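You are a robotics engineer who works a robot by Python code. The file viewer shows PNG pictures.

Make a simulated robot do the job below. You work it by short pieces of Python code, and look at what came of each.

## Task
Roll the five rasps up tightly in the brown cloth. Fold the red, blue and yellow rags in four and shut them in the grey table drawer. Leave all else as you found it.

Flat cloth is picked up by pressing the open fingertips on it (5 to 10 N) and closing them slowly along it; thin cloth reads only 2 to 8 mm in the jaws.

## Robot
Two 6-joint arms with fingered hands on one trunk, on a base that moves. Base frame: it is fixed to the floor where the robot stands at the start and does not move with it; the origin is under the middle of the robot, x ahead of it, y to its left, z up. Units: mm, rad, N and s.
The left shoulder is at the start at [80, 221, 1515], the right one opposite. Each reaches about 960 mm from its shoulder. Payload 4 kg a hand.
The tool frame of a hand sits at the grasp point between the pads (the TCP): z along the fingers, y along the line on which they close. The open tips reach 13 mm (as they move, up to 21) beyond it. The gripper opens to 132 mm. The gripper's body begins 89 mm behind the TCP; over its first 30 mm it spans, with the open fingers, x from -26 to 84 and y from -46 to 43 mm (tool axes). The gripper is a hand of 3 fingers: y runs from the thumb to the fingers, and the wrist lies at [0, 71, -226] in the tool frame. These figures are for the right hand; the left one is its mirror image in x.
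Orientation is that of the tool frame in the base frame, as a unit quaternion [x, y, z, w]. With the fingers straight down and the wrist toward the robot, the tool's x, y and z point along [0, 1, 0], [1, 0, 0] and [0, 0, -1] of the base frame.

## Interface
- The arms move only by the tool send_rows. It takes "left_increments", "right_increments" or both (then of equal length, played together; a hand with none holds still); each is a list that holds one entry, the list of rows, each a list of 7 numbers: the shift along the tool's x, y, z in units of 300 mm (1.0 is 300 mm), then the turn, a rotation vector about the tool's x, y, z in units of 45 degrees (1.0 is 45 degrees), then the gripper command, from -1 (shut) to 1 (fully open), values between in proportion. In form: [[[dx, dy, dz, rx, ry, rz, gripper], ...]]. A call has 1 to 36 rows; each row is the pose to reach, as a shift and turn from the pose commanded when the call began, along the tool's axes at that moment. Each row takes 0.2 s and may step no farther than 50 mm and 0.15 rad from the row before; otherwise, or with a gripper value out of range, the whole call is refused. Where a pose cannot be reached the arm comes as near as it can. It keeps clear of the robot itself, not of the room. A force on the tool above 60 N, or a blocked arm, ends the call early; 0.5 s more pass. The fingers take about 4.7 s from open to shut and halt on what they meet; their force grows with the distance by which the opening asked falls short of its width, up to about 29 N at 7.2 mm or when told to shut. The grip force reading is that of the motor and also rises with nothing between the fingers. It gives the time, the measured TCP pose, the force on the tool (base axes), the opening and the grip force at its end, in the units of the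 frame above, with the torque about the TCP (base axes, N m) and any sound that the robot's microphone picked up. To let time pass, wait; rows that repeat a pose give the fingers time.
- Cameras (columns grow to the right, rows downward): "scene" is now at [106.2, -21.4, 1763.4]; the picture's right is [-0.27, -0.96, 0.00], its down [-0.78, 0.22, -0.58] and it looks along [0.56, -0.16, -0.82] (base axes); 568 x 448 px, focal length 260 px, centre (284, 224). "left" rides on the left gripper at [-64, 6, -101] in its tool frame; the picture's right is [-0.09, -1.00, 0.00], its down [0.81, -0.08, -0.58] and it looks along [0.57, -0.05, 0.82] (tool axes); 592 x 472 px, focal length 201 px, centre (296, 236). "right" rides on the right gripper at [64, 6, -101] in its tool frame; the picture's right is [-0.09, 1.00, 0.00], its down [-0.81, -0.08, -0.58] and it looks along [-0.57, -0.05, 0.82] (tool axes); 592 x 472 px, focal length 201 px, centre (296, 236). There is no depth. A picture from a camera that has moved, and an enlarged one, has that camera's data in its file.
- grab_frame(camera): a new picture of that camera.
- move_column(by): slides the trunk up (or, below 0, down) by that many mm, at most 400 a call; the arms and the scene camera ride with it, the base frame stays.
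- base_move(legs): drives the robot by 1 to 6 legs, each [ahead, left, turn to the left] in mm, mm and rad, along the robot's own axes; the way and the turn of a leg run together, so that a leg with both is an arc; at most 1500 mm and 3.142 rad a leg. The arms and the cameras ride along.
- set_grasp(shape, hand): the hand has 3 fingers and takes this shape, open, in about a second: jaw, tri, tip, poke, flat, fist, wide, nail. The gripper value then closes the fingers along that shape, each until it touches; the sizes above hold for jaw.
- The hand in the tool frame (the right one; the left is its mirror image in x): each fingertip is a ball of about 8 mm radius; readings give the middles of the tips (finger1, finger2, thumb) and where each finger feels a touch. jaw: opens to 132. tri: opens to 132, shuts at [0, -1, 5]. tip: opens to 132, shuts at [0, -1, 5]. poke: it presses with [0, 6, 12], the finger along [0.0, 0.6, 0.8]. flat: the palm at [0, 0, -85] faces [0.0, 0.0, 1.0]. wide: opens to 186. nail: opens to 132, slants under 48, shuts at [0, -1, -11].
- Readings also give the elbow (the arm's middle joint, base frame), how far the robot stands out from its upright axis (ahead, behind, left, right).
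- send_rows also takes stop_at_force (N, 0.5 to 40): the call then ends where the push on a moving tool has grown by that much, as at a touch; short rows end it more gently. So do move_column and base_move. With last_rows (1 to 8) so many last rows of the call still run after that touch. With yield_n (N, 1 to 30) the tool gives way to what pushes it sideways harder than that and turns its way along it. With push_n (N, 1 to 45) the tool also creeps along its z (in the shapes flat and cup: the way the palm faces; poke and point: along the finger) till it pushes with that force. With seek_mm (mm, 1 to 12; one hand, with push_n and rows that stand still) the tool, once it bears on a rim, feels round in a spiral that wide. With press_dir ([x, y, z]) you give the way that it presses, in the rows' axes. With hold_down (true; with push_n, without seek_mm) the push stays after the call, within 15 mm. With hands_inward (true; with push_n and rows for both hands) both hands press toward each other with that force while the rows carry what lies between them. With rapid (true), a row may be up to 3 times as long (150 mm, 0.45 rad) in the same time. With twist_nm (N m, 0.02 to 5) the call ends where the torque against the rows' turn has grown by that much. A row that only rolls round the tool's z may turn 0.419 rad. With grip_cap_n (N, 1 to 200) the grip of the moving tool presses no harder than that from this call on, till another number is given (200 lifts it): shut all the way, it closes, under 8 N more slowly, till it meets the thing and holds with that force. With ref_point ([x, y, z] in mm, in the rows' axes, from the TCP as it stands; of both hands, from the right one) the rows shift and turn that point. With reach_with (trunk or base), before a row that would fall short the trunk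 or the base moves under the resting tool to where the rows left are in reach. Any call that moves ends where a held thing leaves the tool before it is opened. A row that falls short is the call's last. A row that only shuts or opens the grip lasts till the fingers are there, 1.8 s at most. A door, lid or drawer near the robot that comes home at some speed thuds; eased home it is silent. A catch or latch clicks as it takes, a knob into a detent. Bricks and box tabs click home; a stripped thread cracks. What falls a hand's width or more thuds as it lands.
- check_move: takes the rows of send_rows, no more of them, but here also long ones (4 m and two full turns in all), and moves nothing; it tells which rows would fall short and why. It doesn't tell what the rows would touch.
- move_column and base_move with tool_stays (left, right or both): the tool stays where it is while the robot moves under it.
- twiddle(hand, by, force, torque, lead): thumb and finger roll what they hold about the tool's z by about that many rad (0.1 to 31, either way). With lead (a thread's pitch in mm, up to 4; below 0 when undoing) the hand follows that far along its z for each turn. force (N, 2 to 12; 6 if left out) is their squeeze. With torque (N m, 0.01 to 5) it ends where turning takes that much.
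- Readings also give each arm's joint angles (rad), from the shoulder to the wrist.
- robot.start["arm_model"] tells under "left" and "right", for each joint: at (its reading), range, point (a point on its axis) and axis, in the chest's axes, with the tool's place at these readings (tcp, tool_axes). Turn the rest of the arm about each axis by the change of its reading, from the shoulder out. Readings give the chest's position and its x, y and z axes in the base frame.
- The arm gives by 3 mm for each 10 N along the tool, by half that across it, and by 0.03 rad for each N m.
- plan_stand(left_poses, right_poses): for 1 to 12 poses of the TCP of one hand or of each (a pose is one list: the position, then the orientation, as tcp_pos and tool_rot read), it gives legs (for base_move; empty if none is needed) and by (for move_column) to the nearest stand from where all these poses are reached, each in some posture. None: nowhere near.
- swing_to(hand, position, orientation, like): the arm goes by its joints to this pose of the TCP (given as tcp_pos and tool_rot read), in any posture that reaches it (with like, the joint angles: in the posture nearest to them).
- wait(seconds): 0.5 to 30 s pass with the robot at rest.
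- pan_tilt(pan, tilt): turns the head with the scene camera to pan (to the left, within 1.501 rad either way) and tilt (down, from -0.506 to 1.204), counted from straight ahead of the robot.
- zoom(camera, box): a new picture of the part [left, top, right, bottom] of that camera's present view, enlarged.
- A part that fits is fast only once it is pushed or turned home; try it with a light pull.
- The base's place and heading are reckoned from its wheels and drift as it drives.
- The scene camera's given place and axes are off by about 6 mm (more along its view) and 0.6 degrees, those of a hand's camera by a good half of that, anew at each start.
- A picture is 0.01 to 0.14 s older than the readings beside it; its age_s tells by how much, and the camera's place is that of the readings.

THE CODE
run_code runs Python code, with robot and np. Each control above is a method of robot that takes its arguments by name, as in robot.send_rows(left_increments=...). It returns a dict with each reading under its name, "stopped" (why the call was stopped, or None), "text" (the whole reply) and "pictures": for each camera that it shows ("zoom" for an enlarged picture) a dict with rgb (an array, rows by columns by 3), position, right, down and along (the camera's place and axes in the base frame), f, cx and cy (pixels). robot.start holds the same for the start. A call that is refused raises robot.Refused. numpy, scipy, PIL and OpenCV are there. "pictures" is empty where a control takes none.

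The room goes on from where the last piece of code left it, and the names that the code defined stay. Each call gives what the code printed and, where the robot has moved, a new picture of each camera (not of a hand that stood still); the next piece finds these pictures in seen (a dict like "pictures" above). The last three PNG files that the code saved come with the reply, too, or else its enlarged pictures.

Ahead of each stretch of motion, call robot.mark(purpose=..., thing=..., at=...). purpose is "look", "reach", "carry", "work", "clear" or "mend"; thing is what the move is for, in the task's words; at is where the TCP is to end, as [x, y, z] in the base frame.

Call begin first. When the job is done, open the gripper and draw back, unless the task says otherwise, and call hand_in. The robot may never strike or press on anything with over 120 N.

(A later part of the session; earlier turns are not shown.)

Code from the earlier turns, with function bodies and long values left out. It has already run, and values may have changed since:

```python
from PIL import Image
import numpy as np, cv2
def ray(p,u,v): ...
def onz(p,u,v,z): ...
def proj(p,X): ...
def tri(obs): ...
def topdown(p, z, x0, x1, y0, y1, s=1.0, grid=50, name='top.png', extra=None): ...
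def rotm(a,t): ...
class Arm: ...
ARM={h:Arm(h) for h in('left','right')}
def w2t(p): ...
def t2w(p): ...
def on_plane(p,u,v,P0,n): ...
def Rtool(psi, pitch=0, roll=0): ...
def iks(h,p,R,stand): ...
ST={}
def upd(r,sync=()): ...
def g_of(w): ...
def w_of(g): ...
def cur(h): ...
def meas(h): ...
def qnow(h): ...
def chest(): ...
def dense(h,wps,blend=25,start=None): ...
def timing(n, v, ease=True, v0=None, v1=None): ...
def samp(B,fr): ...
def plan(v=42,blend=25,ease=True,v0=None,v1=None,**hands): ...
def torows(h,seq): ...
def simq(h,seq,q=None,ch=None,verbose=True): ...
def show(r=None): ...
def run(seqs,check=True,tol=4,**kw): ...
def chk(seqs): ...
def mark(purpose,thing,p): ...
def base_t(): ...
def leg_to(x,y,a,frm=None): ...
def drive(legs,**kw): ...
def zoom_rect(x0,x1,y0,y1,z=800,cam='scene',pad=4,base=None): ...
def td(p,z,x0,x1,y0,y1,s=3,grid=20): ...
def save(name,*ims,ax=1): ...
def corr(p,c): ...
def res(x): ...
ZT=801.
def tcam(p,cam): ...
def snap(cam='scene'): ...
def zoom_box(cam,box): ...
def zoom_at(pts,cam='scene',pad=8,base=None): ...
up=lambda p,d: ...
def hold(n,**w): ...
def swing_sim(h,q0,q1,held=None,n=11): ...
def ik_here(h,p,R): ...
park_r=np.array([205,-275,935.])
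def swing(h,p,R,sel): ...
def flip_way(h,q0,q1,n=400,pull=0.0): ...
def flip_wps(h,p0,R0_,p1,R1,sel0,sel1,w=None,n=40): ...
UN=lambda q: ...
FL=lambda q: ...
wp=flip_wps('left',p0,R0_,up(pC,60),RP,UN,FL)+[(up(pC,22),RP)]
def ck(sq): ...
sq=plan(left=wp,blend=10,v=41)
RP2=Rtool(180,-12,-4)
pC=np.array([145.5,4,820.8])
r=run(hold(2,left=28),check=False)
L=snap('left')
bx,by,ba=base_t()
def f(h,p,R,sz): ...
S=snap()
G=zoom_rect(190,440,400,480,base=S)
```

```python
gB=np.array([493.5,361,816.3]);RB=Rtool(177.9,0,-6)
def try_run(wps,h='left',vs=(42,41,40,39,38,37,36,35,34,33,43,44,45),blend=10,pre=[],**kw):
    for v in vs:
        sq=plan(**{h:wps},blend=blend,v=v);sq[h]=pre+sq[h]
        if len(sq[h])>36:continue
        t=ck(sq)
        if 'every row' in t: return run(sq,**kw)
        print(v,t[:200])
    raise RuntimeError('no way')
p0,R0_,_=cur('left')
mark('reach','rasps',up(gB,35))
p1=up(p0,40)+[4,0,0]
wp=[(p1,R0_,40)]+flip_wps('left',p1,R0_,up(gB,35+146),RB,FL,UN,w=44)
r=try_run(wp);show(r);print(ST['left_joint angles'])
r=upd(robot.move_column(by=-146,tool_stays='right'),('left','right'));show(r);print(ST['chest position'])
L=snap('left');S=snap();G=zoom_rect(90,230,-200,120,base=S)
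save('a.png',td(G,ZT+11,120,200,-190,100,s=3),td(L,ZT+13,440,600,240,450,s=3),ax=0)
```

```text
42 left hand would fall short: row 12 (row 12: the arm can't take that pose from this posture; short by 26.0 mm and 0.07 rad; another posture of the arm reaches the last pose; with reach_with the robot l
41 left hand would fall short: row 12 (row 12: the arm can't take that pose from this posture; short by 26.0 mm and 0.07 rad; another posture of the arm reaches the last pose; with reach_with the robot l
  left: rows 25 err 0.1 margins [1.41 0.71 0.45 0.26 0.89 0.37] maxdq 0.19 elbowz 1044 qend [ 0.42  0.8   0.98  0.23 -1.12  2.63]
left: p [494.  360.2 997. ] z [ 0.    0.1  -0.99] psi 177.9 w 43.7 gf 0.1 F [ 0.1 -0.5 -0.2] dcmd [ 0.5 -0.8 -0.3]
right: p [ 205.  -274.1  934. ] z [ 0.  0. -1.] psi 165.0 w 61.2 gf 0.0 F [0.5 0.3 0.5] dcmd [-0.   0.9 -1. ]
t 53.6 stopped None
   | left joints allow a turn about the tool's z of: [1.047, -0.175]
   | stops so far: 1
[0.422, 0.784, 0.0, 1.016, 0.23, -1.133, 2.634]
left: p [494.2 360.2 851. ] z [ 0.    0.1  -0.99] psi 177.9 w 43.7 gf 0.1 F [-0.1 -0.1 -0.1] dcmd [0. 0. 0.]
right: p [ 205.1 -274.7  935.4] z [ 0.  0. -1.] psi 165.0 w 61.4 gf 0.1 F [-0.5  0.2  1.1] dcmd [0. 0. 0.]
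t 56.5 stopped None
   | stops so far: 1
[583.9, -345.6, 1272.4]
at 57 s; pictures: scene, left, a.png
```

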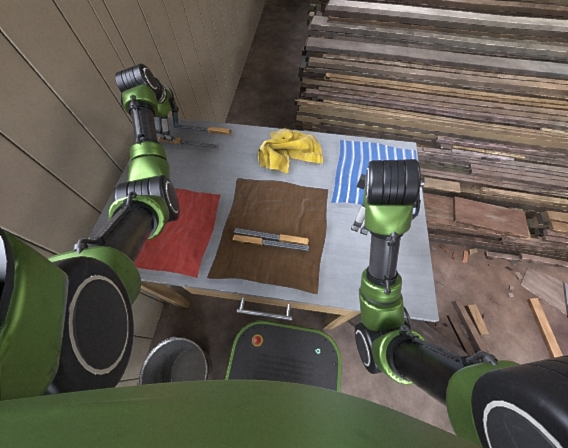

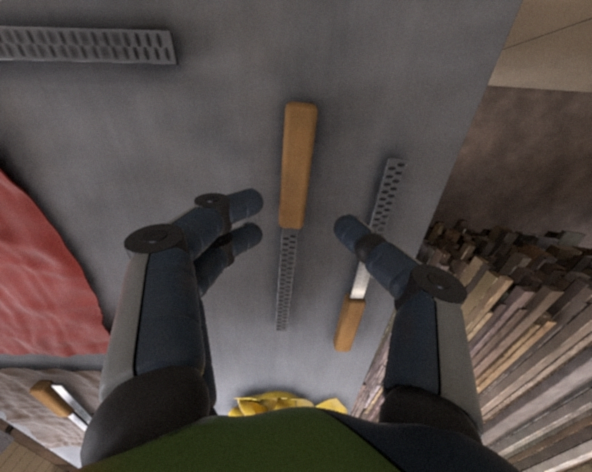

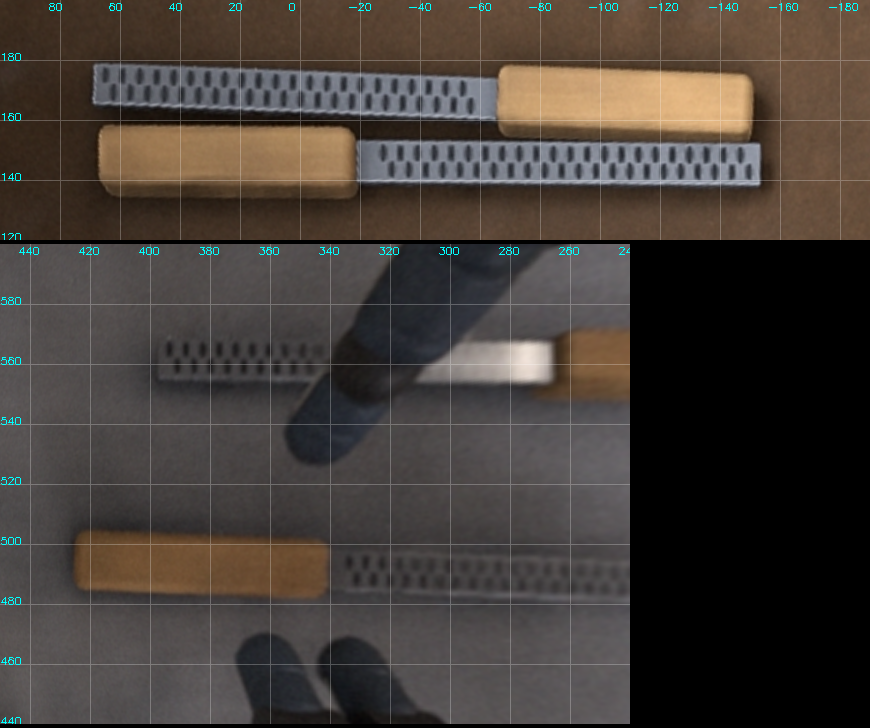

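```python
gB=np.array([493.3,360.5,816.5])
mark('reach','rasps',gB)
r=run(plan(left=[(gB,RB,34)],v=12),stop_at_force=5);show(r)
r=run(hold(2,left=0),check=False);show(r)
assert ST['left_grip_width']>12
pB=np.array([170.3,3.5,831]);RPB=Rtool(178.4,-3,-6)
mark('carry','rasps',pB)
p1=gB+[-25,-20,60]
wp=[(up(gB,25),RB),(p1,RB)]+flip_wps('left',p1,RB,up(pB,50),Rtool(178.4,-8,-6),UN,FL)+[(up(pB,14),RPB)]
r=try_run(wp);show(r);print(ST['left_joint angles'])
L=snap('left');S=snap();G=zoom_rect(90,230,-200,120,base=S)
save('a.png',td(G,ZT+11,120,200,-190,100,s=3),td(L,ZT+13,120,200,-190,100,s=3),td(L,ZT+42,120,200,-190,100,s=3),ax=0)
```

```text
left: rows 6 err 0.1 margins [1.45 1.37 0.89 2.63 0.89 0.37] maxdq 0.02 elbowz 1032 qend [ 0.42  0.78  0.93  0.24 -1.04  2.61]
left: p [493.4 360.7 816.3] z [-0.    0.11 -0.99] psi 178.0 w 34.4 gf 0.1 F [ 0.  -0.4  0. ] dcmd [ 0.1  0.2 -0.2]
right: p [ 205.1 -274.7  934.9] z [ 0.  0. -1.] psi 165.0 w 61.4 gf 0.1 F [-0.2  0.4  1.2] dcmd [ 0.   0.  -0.5]
t 58.6 stopped None
   | left joints allow a turn about the tool's z of: [0.873, -0.175]
   | stops so far: 1
left: p [493.7 360.5 816.3] z [-0.    0.11 -0.99] psi 178.0 w 15.5 gf 16.6 F [ 0.1 -0.1  0.1] dcmd [ 0.4  0.  -0.2]
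right: p [ 205.2 -274.7  934.8] z [ 0.  0. -1.] psi 165.0 w 61.4 gf 0.0 F [-0.3  0.4  1.2] dcmd [ 0.1  0.  -0.6]
t 60.2 stopped None
   | left_mean force: [-0.19, -0.31, 0.44]
   | left_touch: [[-11.3, 11.5, 5.4], [11.4, 11.9, 4.6], [0.3, -8.9, 3.6]]
   | right_mean force: [-0.29, 0.41, 1.06]
   | left joints allow a turn about the tool's z of: [0.873, -0.175]
   | stops so far: 1
  left: rows 33 err 0.1 margins [1.45 0.97 0.11 0.05 0.49 0.34] maxdq 0.15 elbowz 895 qend [-0.39 -0.18  2.37  2.81  1.51  0.24]
left: p [169.9   4.4 844.2] z [ 0.05  0.11 -0.99] psi 178.3 w 15.5 gf 15.7 F [ 0.1 -0.2 -0.4] dcmd [-0.4  0.9 -0.8]
right: p [ 205.3 -275.7  934.3] z [ 0.  0. -1.] psi 165.0 w 61.4 gf 0.1 F [-0.   0.2  1.2] dcmd [ 0.2 -1.  -1.1]
t 68.0 stopped None
   | left_touch: [[-11.0, 9.9, 5.5], [11.6, 11.2, 4.8], [-0.1, -9.8, 5.1]]
   | left joints allow a turn about the tool's z of: [0.0, -1.047]
   | stops so far: 1
[-0.389, -0.183, 0.0, 2.375, 2.808, 1.508, 0.236]
at 68 s; pictures: scene, left, a.png
```

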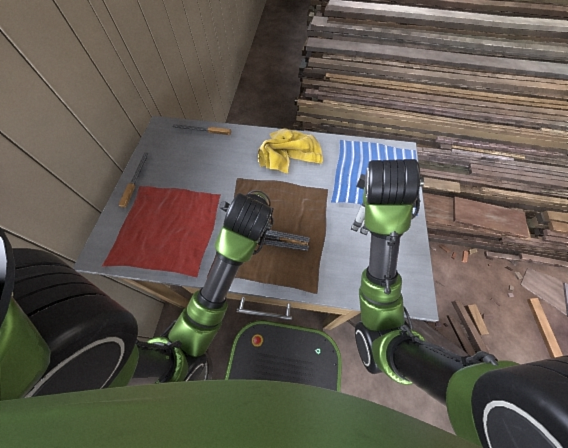

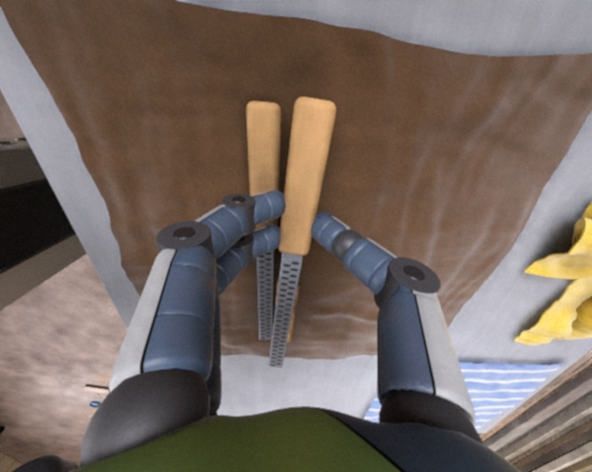

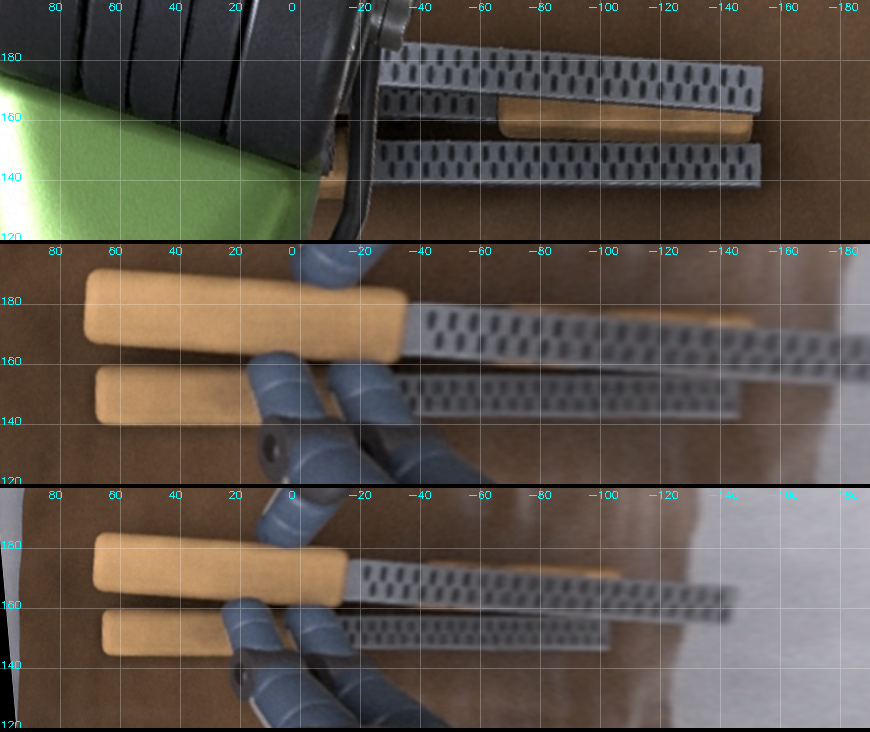

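```python
RPB=Rtool(180.1,-1,-6);pB=np.array([171,3,830.2])
mark('carry','rasps',pB)
r=run(plan(left=[(pB,RPB)],v=6),stop_at_force=3);show(r)
r=run(hold(2,left=27),check=False);show(r)
L=snap('left');S=snap();G=zoom_rect(90,230,-200,120,base=S)
save('a.png',td(G,ZT+18,120,200,-190,100,s=3),td(L,ZT+21,120,200,-190,100,s=3),ax=0)
```

```text
left: rows 6 err 0.0 margins [1.48 0.98 0.2  0.05 0.5  2.73] maxdq 0.01 elbowz 896 qend [-0.38 -0.17  2.33  2.81  1.51  0.27]
left: p [170.5   3.9 831.8] z [ 0.02  0.11 -0.99] psi 179.9 w 14.9 gf 15.6 F [-0.3 -0.4  0.7] dcmd [0. 0. 0.]
right: p [ 205.3 -275.7  934.2] z [ 0.  0. -1.] psi 165.0 w 61.4 gf 0.0 F [-0.4  0.5  1. ] dcmd [ 0.2 -1.  -1.2]
t 69.9 stopped stopped in row 6 (left hand): the force on the tool changed by as much as was asked; the commanded pose now lies on the row's line, as far along as the tool got
   | left_touch: [[-10.7, 10.0, 4.4], [12.2, 10.2, 6.3], [0.3, -10.6, 3.5]]
   | left joints allow a turn about the tool's z of: [0.0, -1.047]
   | stops so far: 1
   | stopped in row 6 (left hand): the force on the tool changed by as much as was asked; the commanded pose now lies on the row's line, as far along as the tool got
left: p [170.7   3.8 832.5] z [ 0.02  0.11 -0.99] psi 179.9 w 30.2 gf 0.0 F [ 0.6 -0.3  2.7] dcmd [ 0.1 -0.1  0.7]
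right: p [ 205.3 -275.7  934.3] z [ 0.  0. -1.] psi 165.0 w 61.4 gf 0.2 F [-0.2  0.3  0.9] dcmd [ 0.2 -1.  -1.1]
t 71.2 stopped None
   | left_mean force: [0.14, -0.38, 1.15]
   | left_touch: [-, [15.8, 24.0, 14.6], -]
   | right_mean force: [-0.21, 0.36, 1.0]
   | left joints allow a turn about the tool's z of: [0.0, -1.047]
   | stops so far: 1
at 71 s; pictures: scene, left, a.png
```

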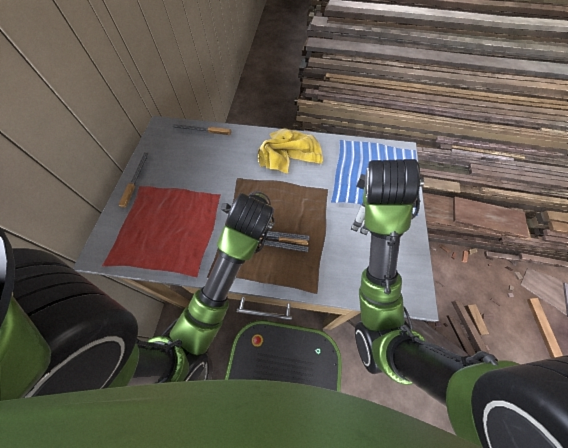

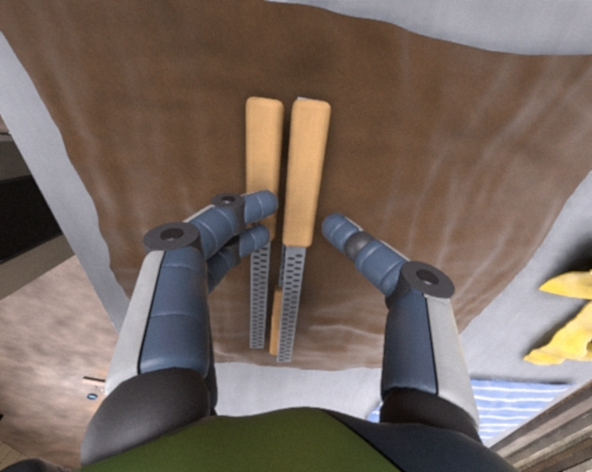

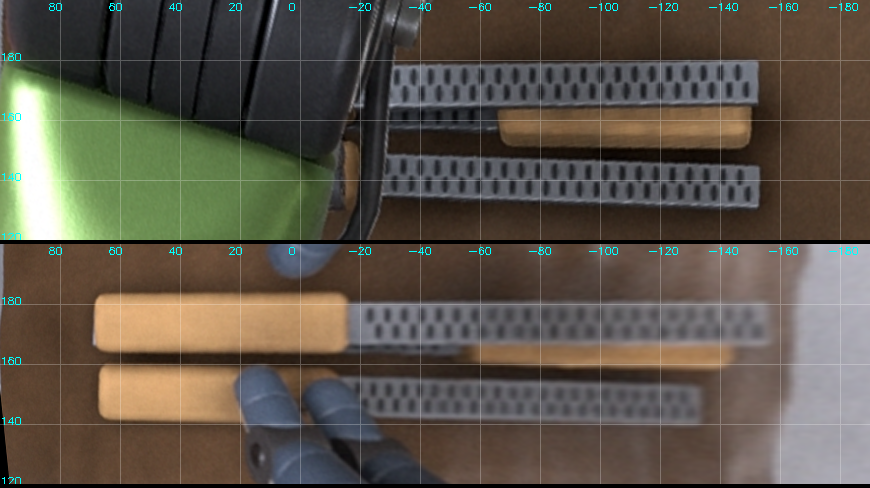

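```python
gA=np.array([564.5,240,815.3]);RA=Rtool(179.4)
p0,R0_,_=cur('left')
mark('reach','rasps',up(gA,28))
p1=up(p0,40);R1=Rtool(180,-8,-6)
wp=[(up(p0,15),R0_,32),(p1,R1,38)]+flip_wps('left',p1,R1,up(gA,75)+[-15,0,0],Rtool(179.4,-5),FL,UN,w=44)+[(up(gA,28),RA)]
r=try_run(wp);show(r);print(ST['left_joint angles'],ST['chest position'])
L=snap('left');S=snap();G=zoom_rect(90,230,-200,120,base=S)
save('a.png',td(G,ZT+12,120,200,-190,100,s=3),td(L,ZT+13,520,610,150,420,s=3),ax=0)
```

```text
left: rows 31 err 0.1 margins [1.46 0.97 0.14 0.06 0.46 0.14] maxdq 0.16 elbowz 896 qend [ 0.24  0.97  0.65  0.19 -0.94  2.84]
left: p [564.1 239.6 841.8] z [-0. -0. -1.] psi 179.3 w 43.9 gf 0.0 F [0.1 0.5 0.5] dcmd [-0.4 -0.4 -1.5]
right: p [ 205.4 -274.9  934.4] z [ 0.  0. -1.] psi 165.0 w 61.4 gf 0.1 F [-0.1  0.6  0.3] dcmd [ 0.2 -0.3 -1. ]
t 78.7 stopped None
   | left joints allow a turn about the tool's z of: [0.524, 0.0]
   | stops so far: 1
[0.244, 0.942, 0.0, 0.7, 0.19, -0.967, 2.847] [584.2, -346.0, 1272.4]
at 79 s; pictures: scene, left, a.png
```

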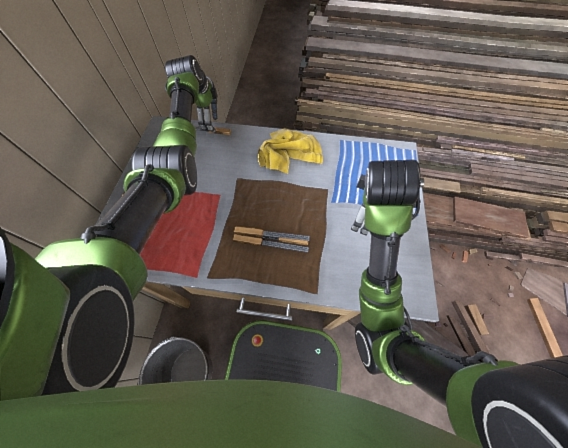

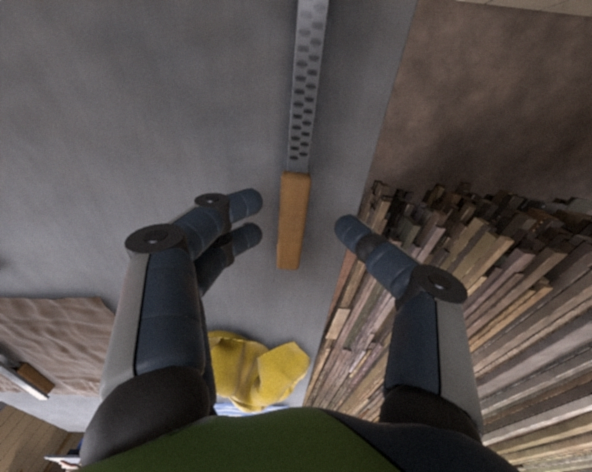

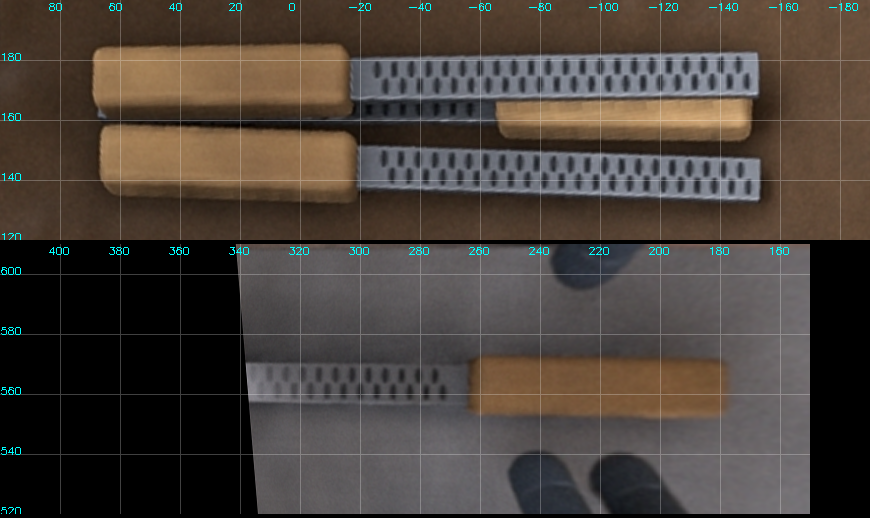

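```python
gA=np.array([563,242.5,816.2])
mark('reach','rasps',gA)
r=run(plan(left=[(gA,RA,34)],v=12),stop_at_force=5);show(r)
r=run(hold(2,left=0),check=False);show(r)
assert ST['left_grip_width']>12
pA=np.array([142.5,-89,828.5]);RPA=Rtool(178.8,-10)
mark('carry','rasps',pA)
p1=gA+[-40,-20,70]
wp=[(up(gA,25),RA),(p1,RA)]+flip_wps('left',p1,RA,up(pA,55),RPA,UN,FL)+[(up(pA,16),RPA)]
r=try_run(wp);show(r);print(ST['left_joint angles'])
L=snap('left');S=snap();G=zoom_rect(90,230,-200,120,base=S)
save('a.png',td(G,ZT+11,120,200,-190,100,s=3),td(L,ZT+13,120,200,-190,100,s=3),td(L,ZT+41,120,200,-190,100,s=3),ax=0)
```

```text
left: rows 5 err 0.0 margins [1.62 1.2  0.54 2.66 1.06 0.16] maxdq 0.04 elbowz 1086 qend [ 0.25  0.97  0.58  0.2  -0.87  2.82]
left: p [562.9 242.6 815. ] z [-0. -0. -1.] psi 179.3 w 33.8 gf 0.0 F [ 0.2 -0.7  1.3] dcmd [-0.1  0.1 -1.2]
right: p [ 205.4 -274.9  934.4] z [ 0.  0. -1.] psi 165.0 w 61.4 gf 0.0 F [-0.   0.4  0.8] dcmd [ 0.2 -0.3 -1. ]
t 80.3 stopped None
   | left_touch: [-, [10.0, 23.9, 15.3], -]
   | left joints allow a turn about the tool's z of: [0.349, 0.0]
   | stops so far: 1
left: p [562.8 242.5 814.6] z [-0. -0. -1.] psi 179.3 w 17.5 gf 16.3 F [-0.1 -0.6  0.7] dcmd [-0.2  0.  -1.6]
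right: p [ 205.4 -274.9  934.4] z [ 0.  0. -1.] psi 165.0 w 61.4 gf 0.2 F [-0.3  0.4  0.3] dcmd [ 0.2 -0.3 -1. ]
t 82.0 stopped None
   | left_mean force: [0.02, -0.51, 1.32]
   | left_touch: [[-12.3, 11.2, 4.8], [11.5, 11.0, 5.7], [-0.3, -10.2, 3.6]]
   | right_mean force: [-0.19, 0.45, 0.43]
   | left joints allow a turn about the tool's z of: [0.349, 0.0]
   | stops so far: 1
  left: rows 33 err 0.1 margins [1.15 0.93 0.13 0.25 0.47 0.1 ] maxdq 0.25 elbowz 895 qend [-0.72 -0.22  2.37  2.61  1.44  0.58]
left: p [141.9 -88.5 844.2] z [ 0.17 -0.   -0.98] psi 178.8 w 16.7 gf 16.1 F [-0.7  0.2  0.1] dcmd [-0.6  0.5 -0.3]
right: p [ 205.3 -275.6  934.3] z [ 0.  0. -1.] psi 165.0 w 61.4 gf 0.0 F [0.8 0.7 0. ] dcmd [ 0.2 -0.9 -1.1]
t 89.9 stopped None
   | left_touch: [[-12.2, 9.9, 5.0], [10.9, 9.9, 4.7], [-0.3, -10.2, 3.8]]
   | left joints allow a turn about the tool's z of: [0.175, -0.873]
   | stops so far: 1
[-0.721, -0.227, 0.0, 2.379, 2.609, 1.436, 0.583]
at 90 s; pictures: scene, left, a.png
```

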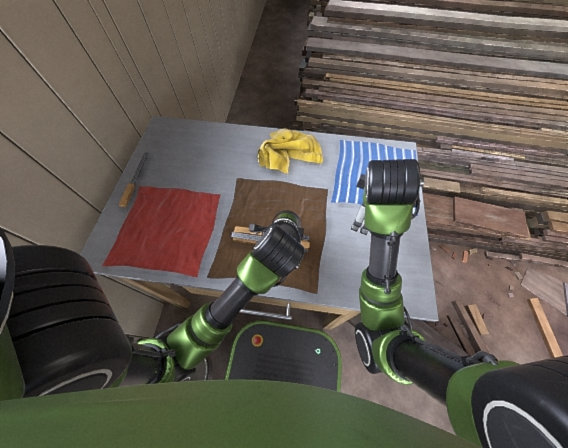

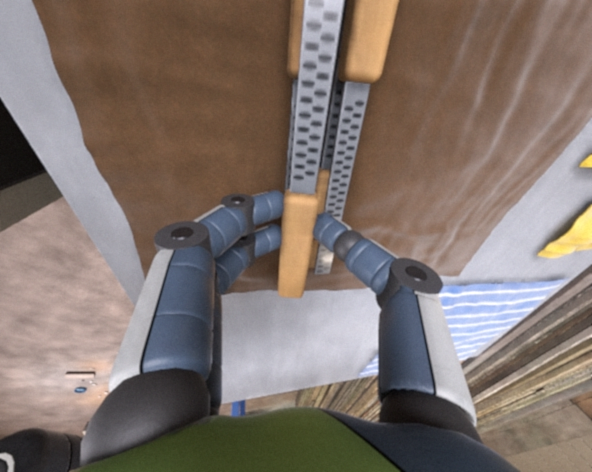

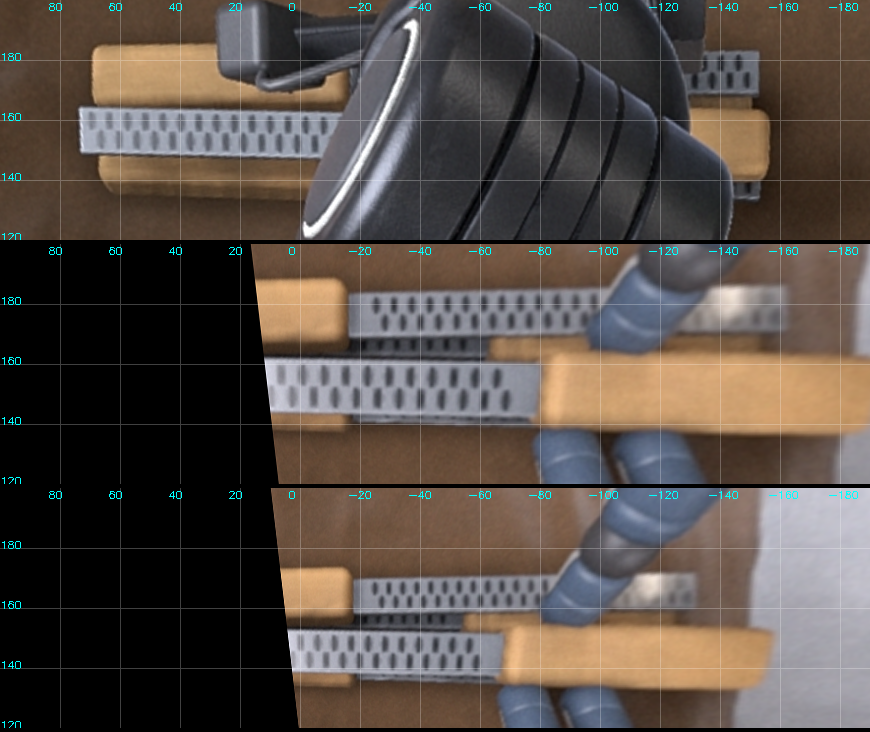

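```python
pA=np.array([143.3,-88,828])
mark('carry','rasps',pA)
r=run(plan(left=[(pA,RPA)],v=7),stop_at_force=3);show(r)
r=run(hold(2,left=26),check=False);show(r)
L=snap('left');S=snap();G=zoom_rect(90,230,-200,120,base=S)
save('a.png',td(G,ZT+19,120,200,-190,100,s=3),td(L,ZT+22,120,200,-190,100,s=3),ax=0)
for sz in (1272,1350,1420):
  for pit in (0,-6):
    print(sz,pit,f('left',[268,438,816],Rtool(272.1,pit),sz),f('left',[268,438,880],Rtool(272.1,pit),sz))
```

```text
left: rows 5 err 0.1 margins [1.15 0.91 0.2  0.25 0.58 2.4 ] maxdq 0.01 elbowz 898 qend [-0.71 -0.24  2.34  2.61  1.39  0.6 ]
left: p [143.  -87.7 827.5] z [ 0.18 -0.   -0.98] psi 178.7 w 16.7 gf 16.2 F [-0.2 -0.4  2.4] dcmd [-0.3  0.3 -0.5]
right: p [ 205.2 -275.7  934.3] z [ 0.  0. -1.] psi 165.0 w 61.4 gf 0.1 F [0.7 0.7 0.1] dcmd [ 0.1 -1.  -1.1]
t 92.0 stopped None
   | left_touch: [[-12.0, 9.9, 5.4], [10.9, 9.8, 5.5], [0.6, -11.1, 4.9]]
   | left joints allow a turn about the tool's z of: [0.175, -1.047]
   | stops so far: 1
left: p [142.8 -87.4 827.3] z [ 0.17 -0.   -0.98] psi 178.8 w 25.9 gf 0.0 F [-0.7  0.   2.2] dcmd [-0.5  0.6 -0.7]
right: p [ 205.2 -275.6  934.3] z [ 0.  0. -1.] psi 165.0 w 61.4 gf 0.0 F [0.7 0.8 0.3] dcmd [ 0.1 -0.9 -1.1]
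t 93.3 stopped None
   | left_mean force: [-0.49, 0.01, 2.21]
   | left_touch: [-, -, [4.7, -21.6, 13.0]]
   | right_mean force: [0.91, 0.61, 0.03]
   | left joints allow a turn about the tool's z of: [0.175, -1.047]
   | stops so far: 1
1272 0 [[0.58, 0.41, 1.56, -0.59, -1.57, -2.22], [0.58, 0.41, 1.56, 2.55, 1.57, 0.92]] [[0.58, 0.47, 1.66, -0.6, -1.7, -2.31], [0.58, 0.47, 1.66, 2.55, 1.7, 0.83]]
1272 -6 [[0.6, 0.36, 1.63, -0.53, -1.52, -2.19], [0.6, 0.36, 1.63, 2.61, 1.52, 0.95]] [[0.6, 0.42, 1.73, -0.53, -1.66, -2.27], [0.6, 0.42, 1.73, 2.61, 1.66, 0.87]]
1350 0 [[0.58, 0.37, 1.39, -0.6, -1.4, -2.1], [0.58, 0.37, 1.39, 2.54, 1.4, 1.04]] [[0.58, 0.4, 1.53, -0.59, -1.54, -2.2], [0.58, 0.4, 1.53, 2.55, 1.54, 0.94]]
1350 -6 [[0.6, 0.31, 1.47, -0.54, -1.33, -2.08], [0.6, 0.32, 1.47, 2.6, 1.33, 1.06]] [[0.6, 0.35, 1.61, -0.53, -1.48, -2.17], [0.6, 0.35, 1.61, 2.61, 1.48, 0.97]]
1420 0 [[0.58, 0.38, 1.18, -0.63, -1.23, -1.98], [0.58, 0.38, 1.18, 2.51, 1.23, 1.16]] [[0.58, 0.37, 1.37, -0.6, -1.38, -2.09], [0.58, 0.37, 1.37, 2.54, 1.38, 1.05]]
1420 -6 [[0.6, 0.31, 1.26, -0.58, -1.16, -1.97], [0.6, 0.31, 1.26, 2.56, 1.16, 1.18]] [[0.6, 0.31, 1.45, -0.55, -1.32, -2.07], [0.6, 0.31, 1.45, 2.6, 1.32, 1.07]]
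at 93 s; pictures: scene, left, a.png
```

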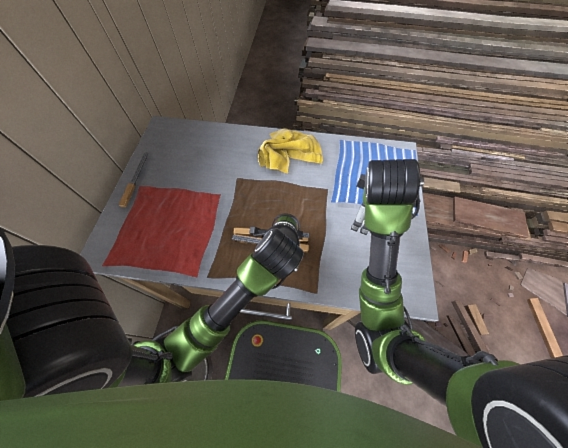

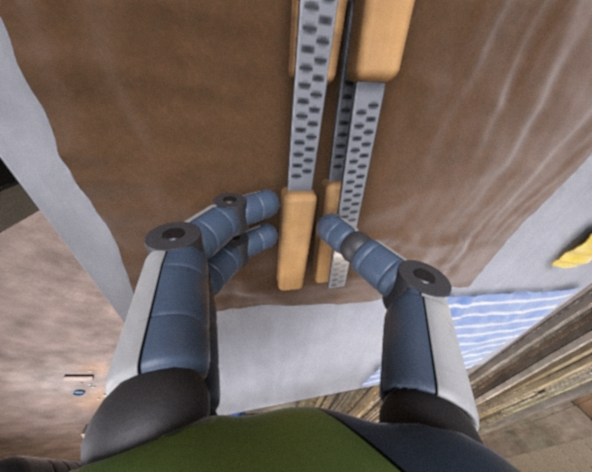

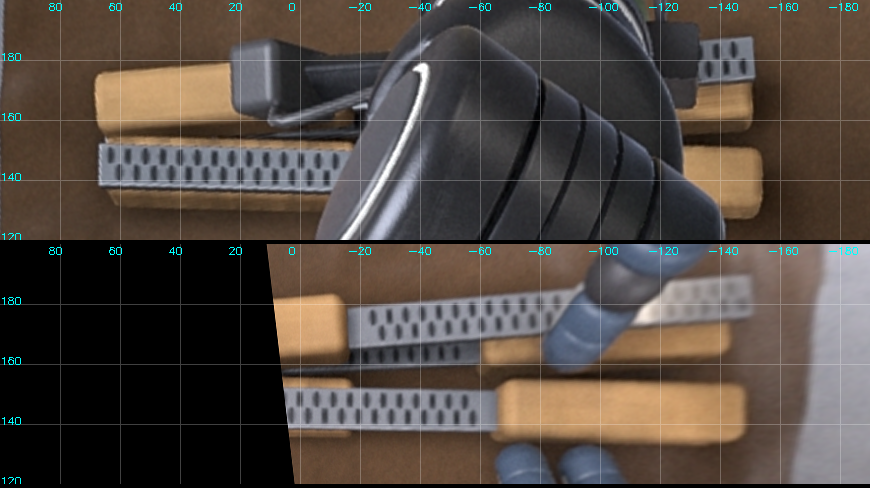

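```python
def raw(h,p,R,sz,q0,st=None):
    sx,sy,sa=st or (bx,by,ba);Rz=rotm([0,0,1],sa)
    q,e=ARM[h].ik(Rz.T@(np.array(p,float)-[sx,sy,sz]),Rz.T@R,q0,lim=False);return np.round(q,2).tolist(),round(e)
for y in (25,-20):
  for psi,rl in ((180,0),(190,0),(190,-8),(200,-8)):
    print(y,psi,rl,[raw('left',[x,y,830],Rtool(psi,pt,rl),1430,[-.3,0,2,-.3,-1.3,-2.8])[0][2:] for x,pt in((150,-35),(170,0),(200,50),(330,50))])
for psi,rl in ((180,0),):
    print('R',[raw('right',[x,-111,830],Rtool(psi,pt,rl),1430,[-.3,0,2,-.3,-1.3,-2.8])[0] for x,pt in((150,-35),(170,0),(200,50),(330,50))])
for y,h in((50,'left'),(-135,'right')):
    print(h,[raw(h,[45,y,815],Rtool(180,pt),1430,[-.3,0,2,-.3,-1.3,-2.8])[0] for pt in(-20,0,15)])
```

```text
25 180 0 [[1.91, -1.5, -0.47, -1.52], [1.96, -0.19, -0.99, -2.84], [1.18, 0.02, -1.68, -3.01], [0.4, 0.02, -1.38, -3.04]]
25 190 0 [[1.9, -1.45, -0.65, -1.41], [1.95, -0.34, -1.05, -2.6], [1.17, -0.08, -1.7, -2.86], [0.4, -0.09, -1.4, -2.87]]
25 190 -8 [[1.86, -1.43, -0.9, -1.49], [1.92, -0.51, -1.13, -2.53], [1.14, -0.18, -1.7, -2.9], [0.4, -0.18, -1.41, -2.89]]
25 200 -8 [[1.85, -1.4, -1.05, -1.37], [1.89, -0.62, -1.22, -2.33], [1.11, -0.28, -1.72, -2.75], [0.4, -0.28, -1.45, -2.73]]
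-20 180 0 [[1.87, -1.43, -0.7, -1.53], [1.93, -0.3, -1.04, -2.67], [1.14, 0.04, -1.67, -2.92], [0.4, 0.03, -1.39, -2.97]]
-20 190 0 [[1.86, -1.4, -0.86, -1.42], [1.92, -0.43, -1.11, -2.45], [1.12, -0.06, -1.69, -2.77], [0.4, -0.07, -1.42, -2.8]]
-20 190 -8 [[1.82, -1.39, -1.07, -1.5], [1.87, -0.58, -1.2, -2.4], [1.08, -0.16, -1.7, -2.81], [0.4, -0.16, -1.43, -2.83]]
-20 200 -8 [[1.8, -1.37, -1.21, -1.38], [1.84, -0.67, -1.3, -2.22], [1.05, -0.26, -1.72, -2.67], [0.4, -0.26, -1.48, -2.67]]
R [[-1.08, -0.26, 1.7, -1.34, -1.05, -1.56], [-0.74, -0.06, 1.75, -0.48, -1.17, -2.34], [-0.46, 0.52, 0.87, 0.08, -1.56, -2.7], [-0.38, 0.84, 0.4, 0.06, -1.4, -2.79]]
left [[-0.56, -0.79, 2.06, -1.05, -0.57, -1.86], [-0.28, -0.64, 2.13, -0.26, -0.83, -2.74], [-0.2, -0.48, 2.08, -0.09, -1.17, -2.92]]
right [[-1.27, -0.4, 1.89, -1.05, -1.25, -1.66], [-0.99, -0.33, 1.94, -0.6, -1.24, -2.07], [-0.82, -0.23, 1.89, -0.32, -1.37, -2.31]]
at 93 s; pictures: none, as the robot has not moved
```

```python
gD=np.array([268,438.3,816.]);RD=Rtool(272.1)
p0,R0_,_=cur('left');p1=up(p0,45)
wp=[(up(p0,15),R0_,28),(p1,R0_,34)]+flip_wps('left',p1,R0_,up(gD,70)+[0,-10,0],RD,FL,UN,w=40,n=60)+[(up(gD,28),RD)]
sq=plan(left=wp,blend=10,v=62);print(len(sq['left']))
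Q=np.array(simq('left',sq['left'])[1]);print(np.c_[Q,[s[0] for s in sq['left']],[s[1][:,2] for s in sq['left']]])
try:print(ck(sq))
except Exception as e:print(e)
```

```text
39
  left: rows 39 err 0.1 margins [1.16 0.95 0.15 0.24 0.29 0.69] maxdq 0.27 elbowz 896 qend [ 0.59  0.44  1.6  -0.59 -1.62 -2.27]
[[  -0.71   -0.21    2.39    2.62    1.46    0.56  143.3   -88.    852.61    0.17   -0.     -0.98]
 [  -0.7    -0.16    2.42    2.57    1.48    0.49  160.2   -77.66  879.34    0.23    0.04   -0.97]
 [  -0.65   -0.14    2.39    2.45    1.38    0.42  201.28  -47.85  899.98    0.36    0.16   -0.92]
 [  -0.61   -0.12    2.37    2.33    1.28    0.35  234.98  -16.47  925.77    0.47    0.29   -0.83]
 [  -0.57   -0.1     2.35    2.21    1.18    0.28  261.38   14.5   955.66    0.55    0.42   -0.72]
 [  -0.53   -0.08    2.32    2.1     1.08    0.21  280.94   43.41  988.6     0.59    0.54   -0.59]
 [  -0.5    -0.06    2.3     1.98    0.98    0.14  294.47   69.17 1024.02    0.61    0.65   -0.44]
 [  -0.46   -0.05    2.28    1.87    0.89    0.08  302.69   90.18 1060.22    0.61    0.74   -0.28]
 [  -0.42   -0.03    2.26    1.77    0.79    0.01  306.98  106.   1096.07    0.58    0.81   -0.11]
 [  -0.39   -0.01    2.24    1.66    0.7    -0.05  308.48  116.31 1130.62    0.54    0.84    0.06]
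 [  -0.35    0.01    2.22    1.56    0.61   -0.11  308.44  121.   1163.1     0.49    0.85    0.22]
 [  -0.32    0.03    2.2     1.46    0.53   -0.18  308.13  120.66 1192.93    0.43    0.82    0.38]
 [  -0.28    0.04    2.18    1.36    0.44   -0.25  308.73  115.62 1218.44    0.38    0.76    0.53]
 [  -0.25    0.06    2.16    1.28    0.35   -0.32  311.3   106.95 1239.5     0.33    0.68    0.65]
 [  -0.21    0.08    2.14    1.22    0.27   -0.42  316.35   95.87 1255.52    0.3     0.58    0.76]
 [  -0.18    0.09    2.12    1.17    0.18   -0.53  324.     83.05 1266.78    0.28    0.46    0.84]
 [  -0.15    0.11    2.1     1.16    0.1    -0.68  333.42   69.11 1273.95    0.27    0.32    0.91]
 [  -0.11    0.13    2.08    1.05    0.01   -0.73  343.66   54.35 1277.1     0.27    0.18    0.95]
 [  -0.08    0.14    2.06    1.16   -0.07   -1.    354.13   39.3  1276.56    0.28    0.03    0.96]
 [  -0.05    0.16    2.04    1.14   -0.16   -1.13  365.47   24.59 1271.25    0.29   -0.13    0.95]
 [  -0.01    0.18    2.02    1.08   -0.25   -1.24  378.31   11.8  1260.86    0.32   -0.28    0.91]
 [   0.02    0.19    2.      1.01   -0.33   -1.33  393.37    2.61 1244.67    0.36   -0.42    0.84]
 [   0.06    0.21    1.98    0.92   -0.42   -1.4   410.33   -1.64 1223.14    0.41   -0.54    0.74]
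 [   0.09    0.23    1.96    0.82   -0.51   -1.47  428.27   -0.05 1197.01    0.47   -0.63    0.62]
 [   0.13    0.25    1.94    0.72   -0.6    -1.53  446.24    8.58 1166.37    0.54   -0.7     0.47]
 [   0.16    0.26    1.92    0.62   -0.69   -1.6   462.51   24.04 1133.08    0.61   -0.73    0.31]
 [   0.2     0.28    1.9     0.51   -0.78   -1.66  475.69   46.93 1097.81    0.67   -0.73    0.14]
 [   0.23    0.3     1.88    0.41   -0.87   -1.72  484.39   76.8  1061.77    0.71   -0.7    -0.04]
 [   0.27    0.32    1.86    0.3    -0.96   -1.79  487.51  112.34 1026.59    0.74   -0.64   -0.22]
 [   0.31    0.34    1.84    0.19   -1.05   -1.85  483.71  153.5   992.78    0.73   -0.56   -0.39]
 [   0.34    0.36    1.82    0.08   -1.15   -1.92  472.29  198.03  962.15    0.7    -0.46   -0.54]
 [   0.38    0.38    1.79   -0.04   -1.25   -1.98  452.94  244.58  935.34    0.64   -0.35   -0.69]
 [   0.42    0.39    1.77   -0.15   -1.34   -2.05  426.    290.36  913.82    0.54   -0.25   -0.8 ]
 [   0.46    0.41    1.75   -0.27   -1.44   -2.12  391.33  334.35  897.83    0.42   -0.15   -0.89]
 [   0.5     0.43    1.72   -0.38   -1.54   -2.19  350.55  373.8   888.11    0.28   -0.07   -0.96]
 [   0.54    0.45    1.7    -0.5    -1.65   -2.26  305.06  407.23  884.67    0.12   -0.02   -0.99]
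 [   0.57    0.47    1.68   -0.59   -1.71   -2.31  270.93  427.1   884.25    0.01   -0.     -1.  ]
 [   0.58    0.45    1.63   -0.59   -1.66   -2.29  268.    434.8   858.68    0.      0.     -1.  ]
 [   0.59    0.44    1.6    -0.59   -1.62   -2.27  268.    438.3   844.      0.      0.     -1.  ]]
left hand would fall short: row 20, 21, 22 (row 20: the arm can't take that pose from this posture; short by 19.0 mm and 6.074 rad; another posture of the arm reaches the last pose; with reach_with the robot looks for a place from which the rows are in reach)
at 93 s; pictures: scene
```

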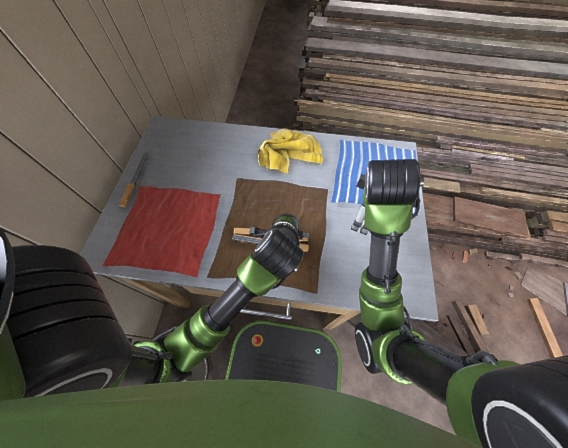

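```python
mark('clear','rasps',up(cur('left')[0],150))
r=upd(robot.move_column(by=150,tool_stays='right'),('left','right'));show(r);print(ST['chest position'])
S=snap();G=zoom_rect(90,230,-200,120,base=S)
save('a.png',td(G,ZT+15,120,200,-190,100,s=3),td(snap('left'),ZT+18,120,200,-190,100,s=3),ax=0)
mark('reach','rasps',up(gD,28))
try:
    r=swing('left',up(gD,60),RD,UN)
except robot.Refused as e: print(e)
```

```text
left: p [143.3 -87.6 975.9] z [ 0.17  0.   -0.98] psi 178.8 w 25.7 gf 0.0 F [-0.7  0.4  0.1] dcmd [0. 0. 0.]
right: p [ 205.7 -276.   933.5] z [-0.  0. -1.] psi 165.0 w 61.4 gf 0.0 F [-0.   0.1  0.1] dcmd [0. 0. 0.]
t 96.1 stopped None
   | stops so far: 1
[581.9, -346.7, 1421.8]
left: p [268.2 439.  875.9] z [ 0. -0. -1.] psi -87.9 w 25.7 gf 0.1 F [ 0.4 -0.2 -0.4] dcmd [ 0.2  0.7 -0.1]
right: p [ 205.7 -275.   934.4] z [ 0.  0. -1.] psi 165.0 w 61.4 gf 0.0 F [-0.   0.4  0.6] dcmd [-0.   1.   0.9]
t 102.6 stopped None
   | stops so far: 1
[0.593, 0.367, 0.0, 1.367, -0.593, -1.363, -2.098]
at 103 s; pictures: scene, left, a.png
```

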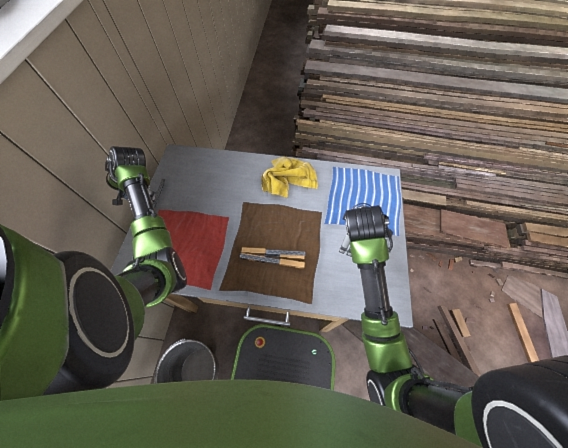

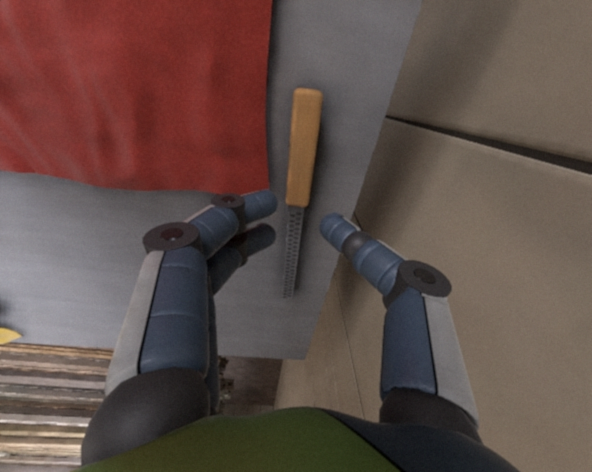

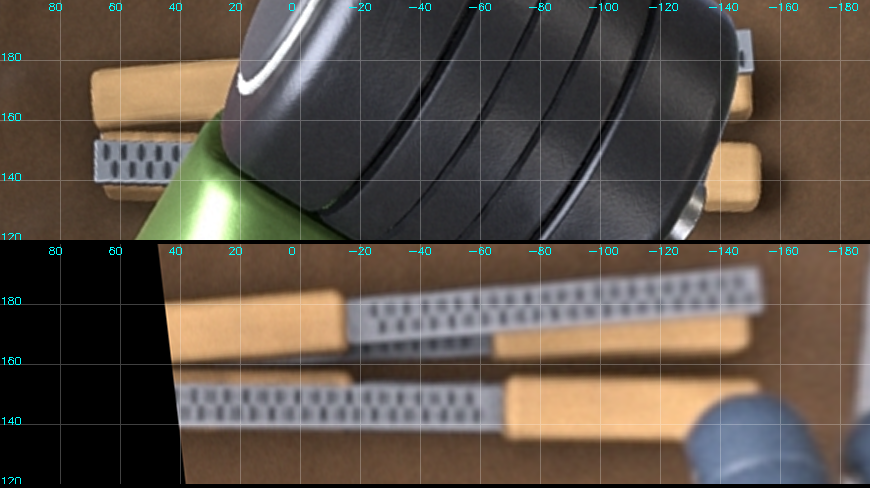

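```python
L=snap('left');S=snap();G=zoom_rect(90,230,-200,120,base=S)
save('a.png',td(G,ZT+15,120,200,-190,100,s=3),td(L,ZT+13,190,330,380,480,s=4),ax=0)
Image.fromarray(G['rgb']).save('b.png')
```

```text
at 103 s; pictures: a.png, b.png
```

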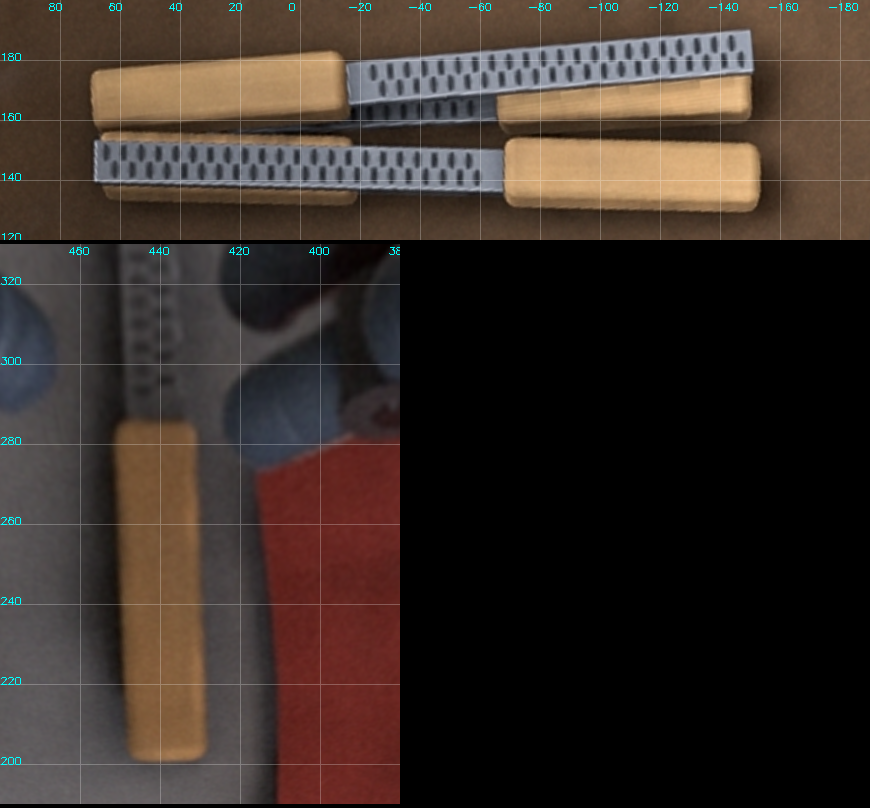

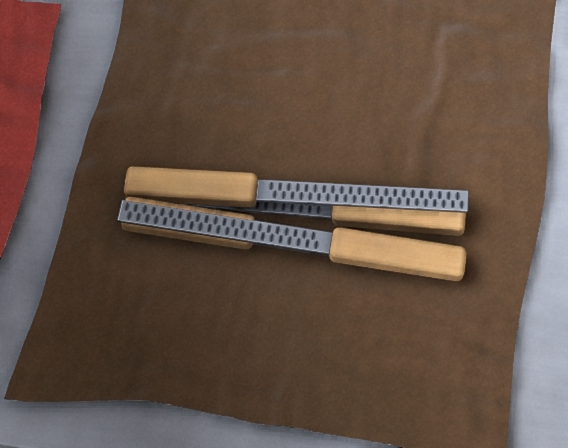

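```python
gD=np.array([265.5,440.3,815.6])
mark('reach','rasps',gD)
r=run(plan(left=[(up(gD,15),RD,32)],v=25));
r=run(plan(left=[(gD,RD,32)],v=7),stop_at_force=5);show(r)
r=run(hold(2,left=0),check=False);show(r)
assert ST['left_grip_width']>12
pD=np.array([146.5,3.5,835.5]);RPD=Rtool(179,-12)
mark('carry','rasps',pD)
wp=[(up(gD,45),RD),([220,250,900],Rtool(235,-5)),(up(pD,50)+[0,25,0],Rtool(182,-12)),(up(pD,15),RPD)]
r=try_run(wp,blend=35);show(r);print(ST['left_joint angles'])
L=snap('left');S=snap();G=zoom_rect(90,230,-200,120,base=S)
save('a.png',td(G,ZT+22,120,200,-190,100,s=3),td(L,ZT+21,120,200,-190,100,s=3),td(L,ZT+47,120,200,-190,100,s=3),ax=0)
```

```text
left: rows 5 err 0.0 margins [1.27 1.52 1.19 2.24 0.66 0.92] maxdq 0.04 elbowz 1085 qend [ 0.59  0.37  1.23 -0.62 -1.25 -2.02]
  left: rows 5 err 0.1 margins [1.27 1.52 1.14 2.23 0.76 0.99] maxdq 0.02 elbowz 1085 qend [ 0.59  0.37  1.18 -0.63 -1.21 -1.99]
left: p [266.2 440.3 815.7] z [ 0. -0. -1.] psi -87.9 w 30.2 gf 0.0 F [-0.   0.1  0.8] dcmd [ 0.7 -0.   0.1]
right: p [ 205.6 -275.   934.4] z [ 0.  0. -1.] psi 165.0 w 61.4 gf 0.1 F [0.1 0.4 0.7] dcmd [-0.1  1.   0.9]
t 105.8 stopped None
   | left joints allow a turn about the tool's z of: [0.698, -1.571]
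   | stops so far: 1
left: p [266.2 440.1 815.2] z [ 0. -0. -1.] psi -87.9 w 16.7 gf 15.9 F [0.1 0.3 0.5] dcmd [ 0.7 -0.2 -0.4]
right: p [ 205.7 -274.9  934.4] z [ 0.  0. -1.] psi 165.0 w 61.4 gf 0.0 F [0.1 0.2 0.7] dcmd [-0.   1.1  0.9]
t 107.1 stopped None
   | left_mean force: [0.05, -0.02, 0.78]
   | left_touch: [[-12.1, 10.1, 4.5], [10.5, 8.2, 4.7], [-1.1, -11.2, 3.0]]
   | right_mean force: [0.28, 0.4, 0.71]
   | left joints allow a turn about the tool's z of: [0.698, -1.571]
   | stops so far: 1
  left: rows 17 err 0.0 margins [1.28 0.67 0.35 2.24 0.68 0.32] maxdq 0.16 elbowz 1045 qend [-0.4  -0.47  2.11 -0.43 -0.82 -2.59]
left: p [146.5   3.8 850.9] z [ 0.2  -0.   -0.98] psi 179.1 w 16.6 gf 15.9 F [-0.7  0.8  0. ] dcmd [0.  0.3 0.4]
right: p [ 205.6 -275.7  934.3] z [ 0.  0. -1.] psi 165.0 w 61.4 gf 0.0 F [-0.1  0.6  0.5] dcmd [-0.1  0.3  0.8]
t 111.8 stopped None
   | left_touch: [[-13.0, 9.7, 4.8], [11.5, 8.6, 4.5], [0.1, -10.9, 3.7]]
   | left joints allow a turn about the tool's z of: [0.175, -1.745]
   | stops so far: 1
[-0.389, -0.469, 0.0, 2.114, -0.417, -0.822, -2.604]
at 112 s; pictures: scene, left, a.png
```

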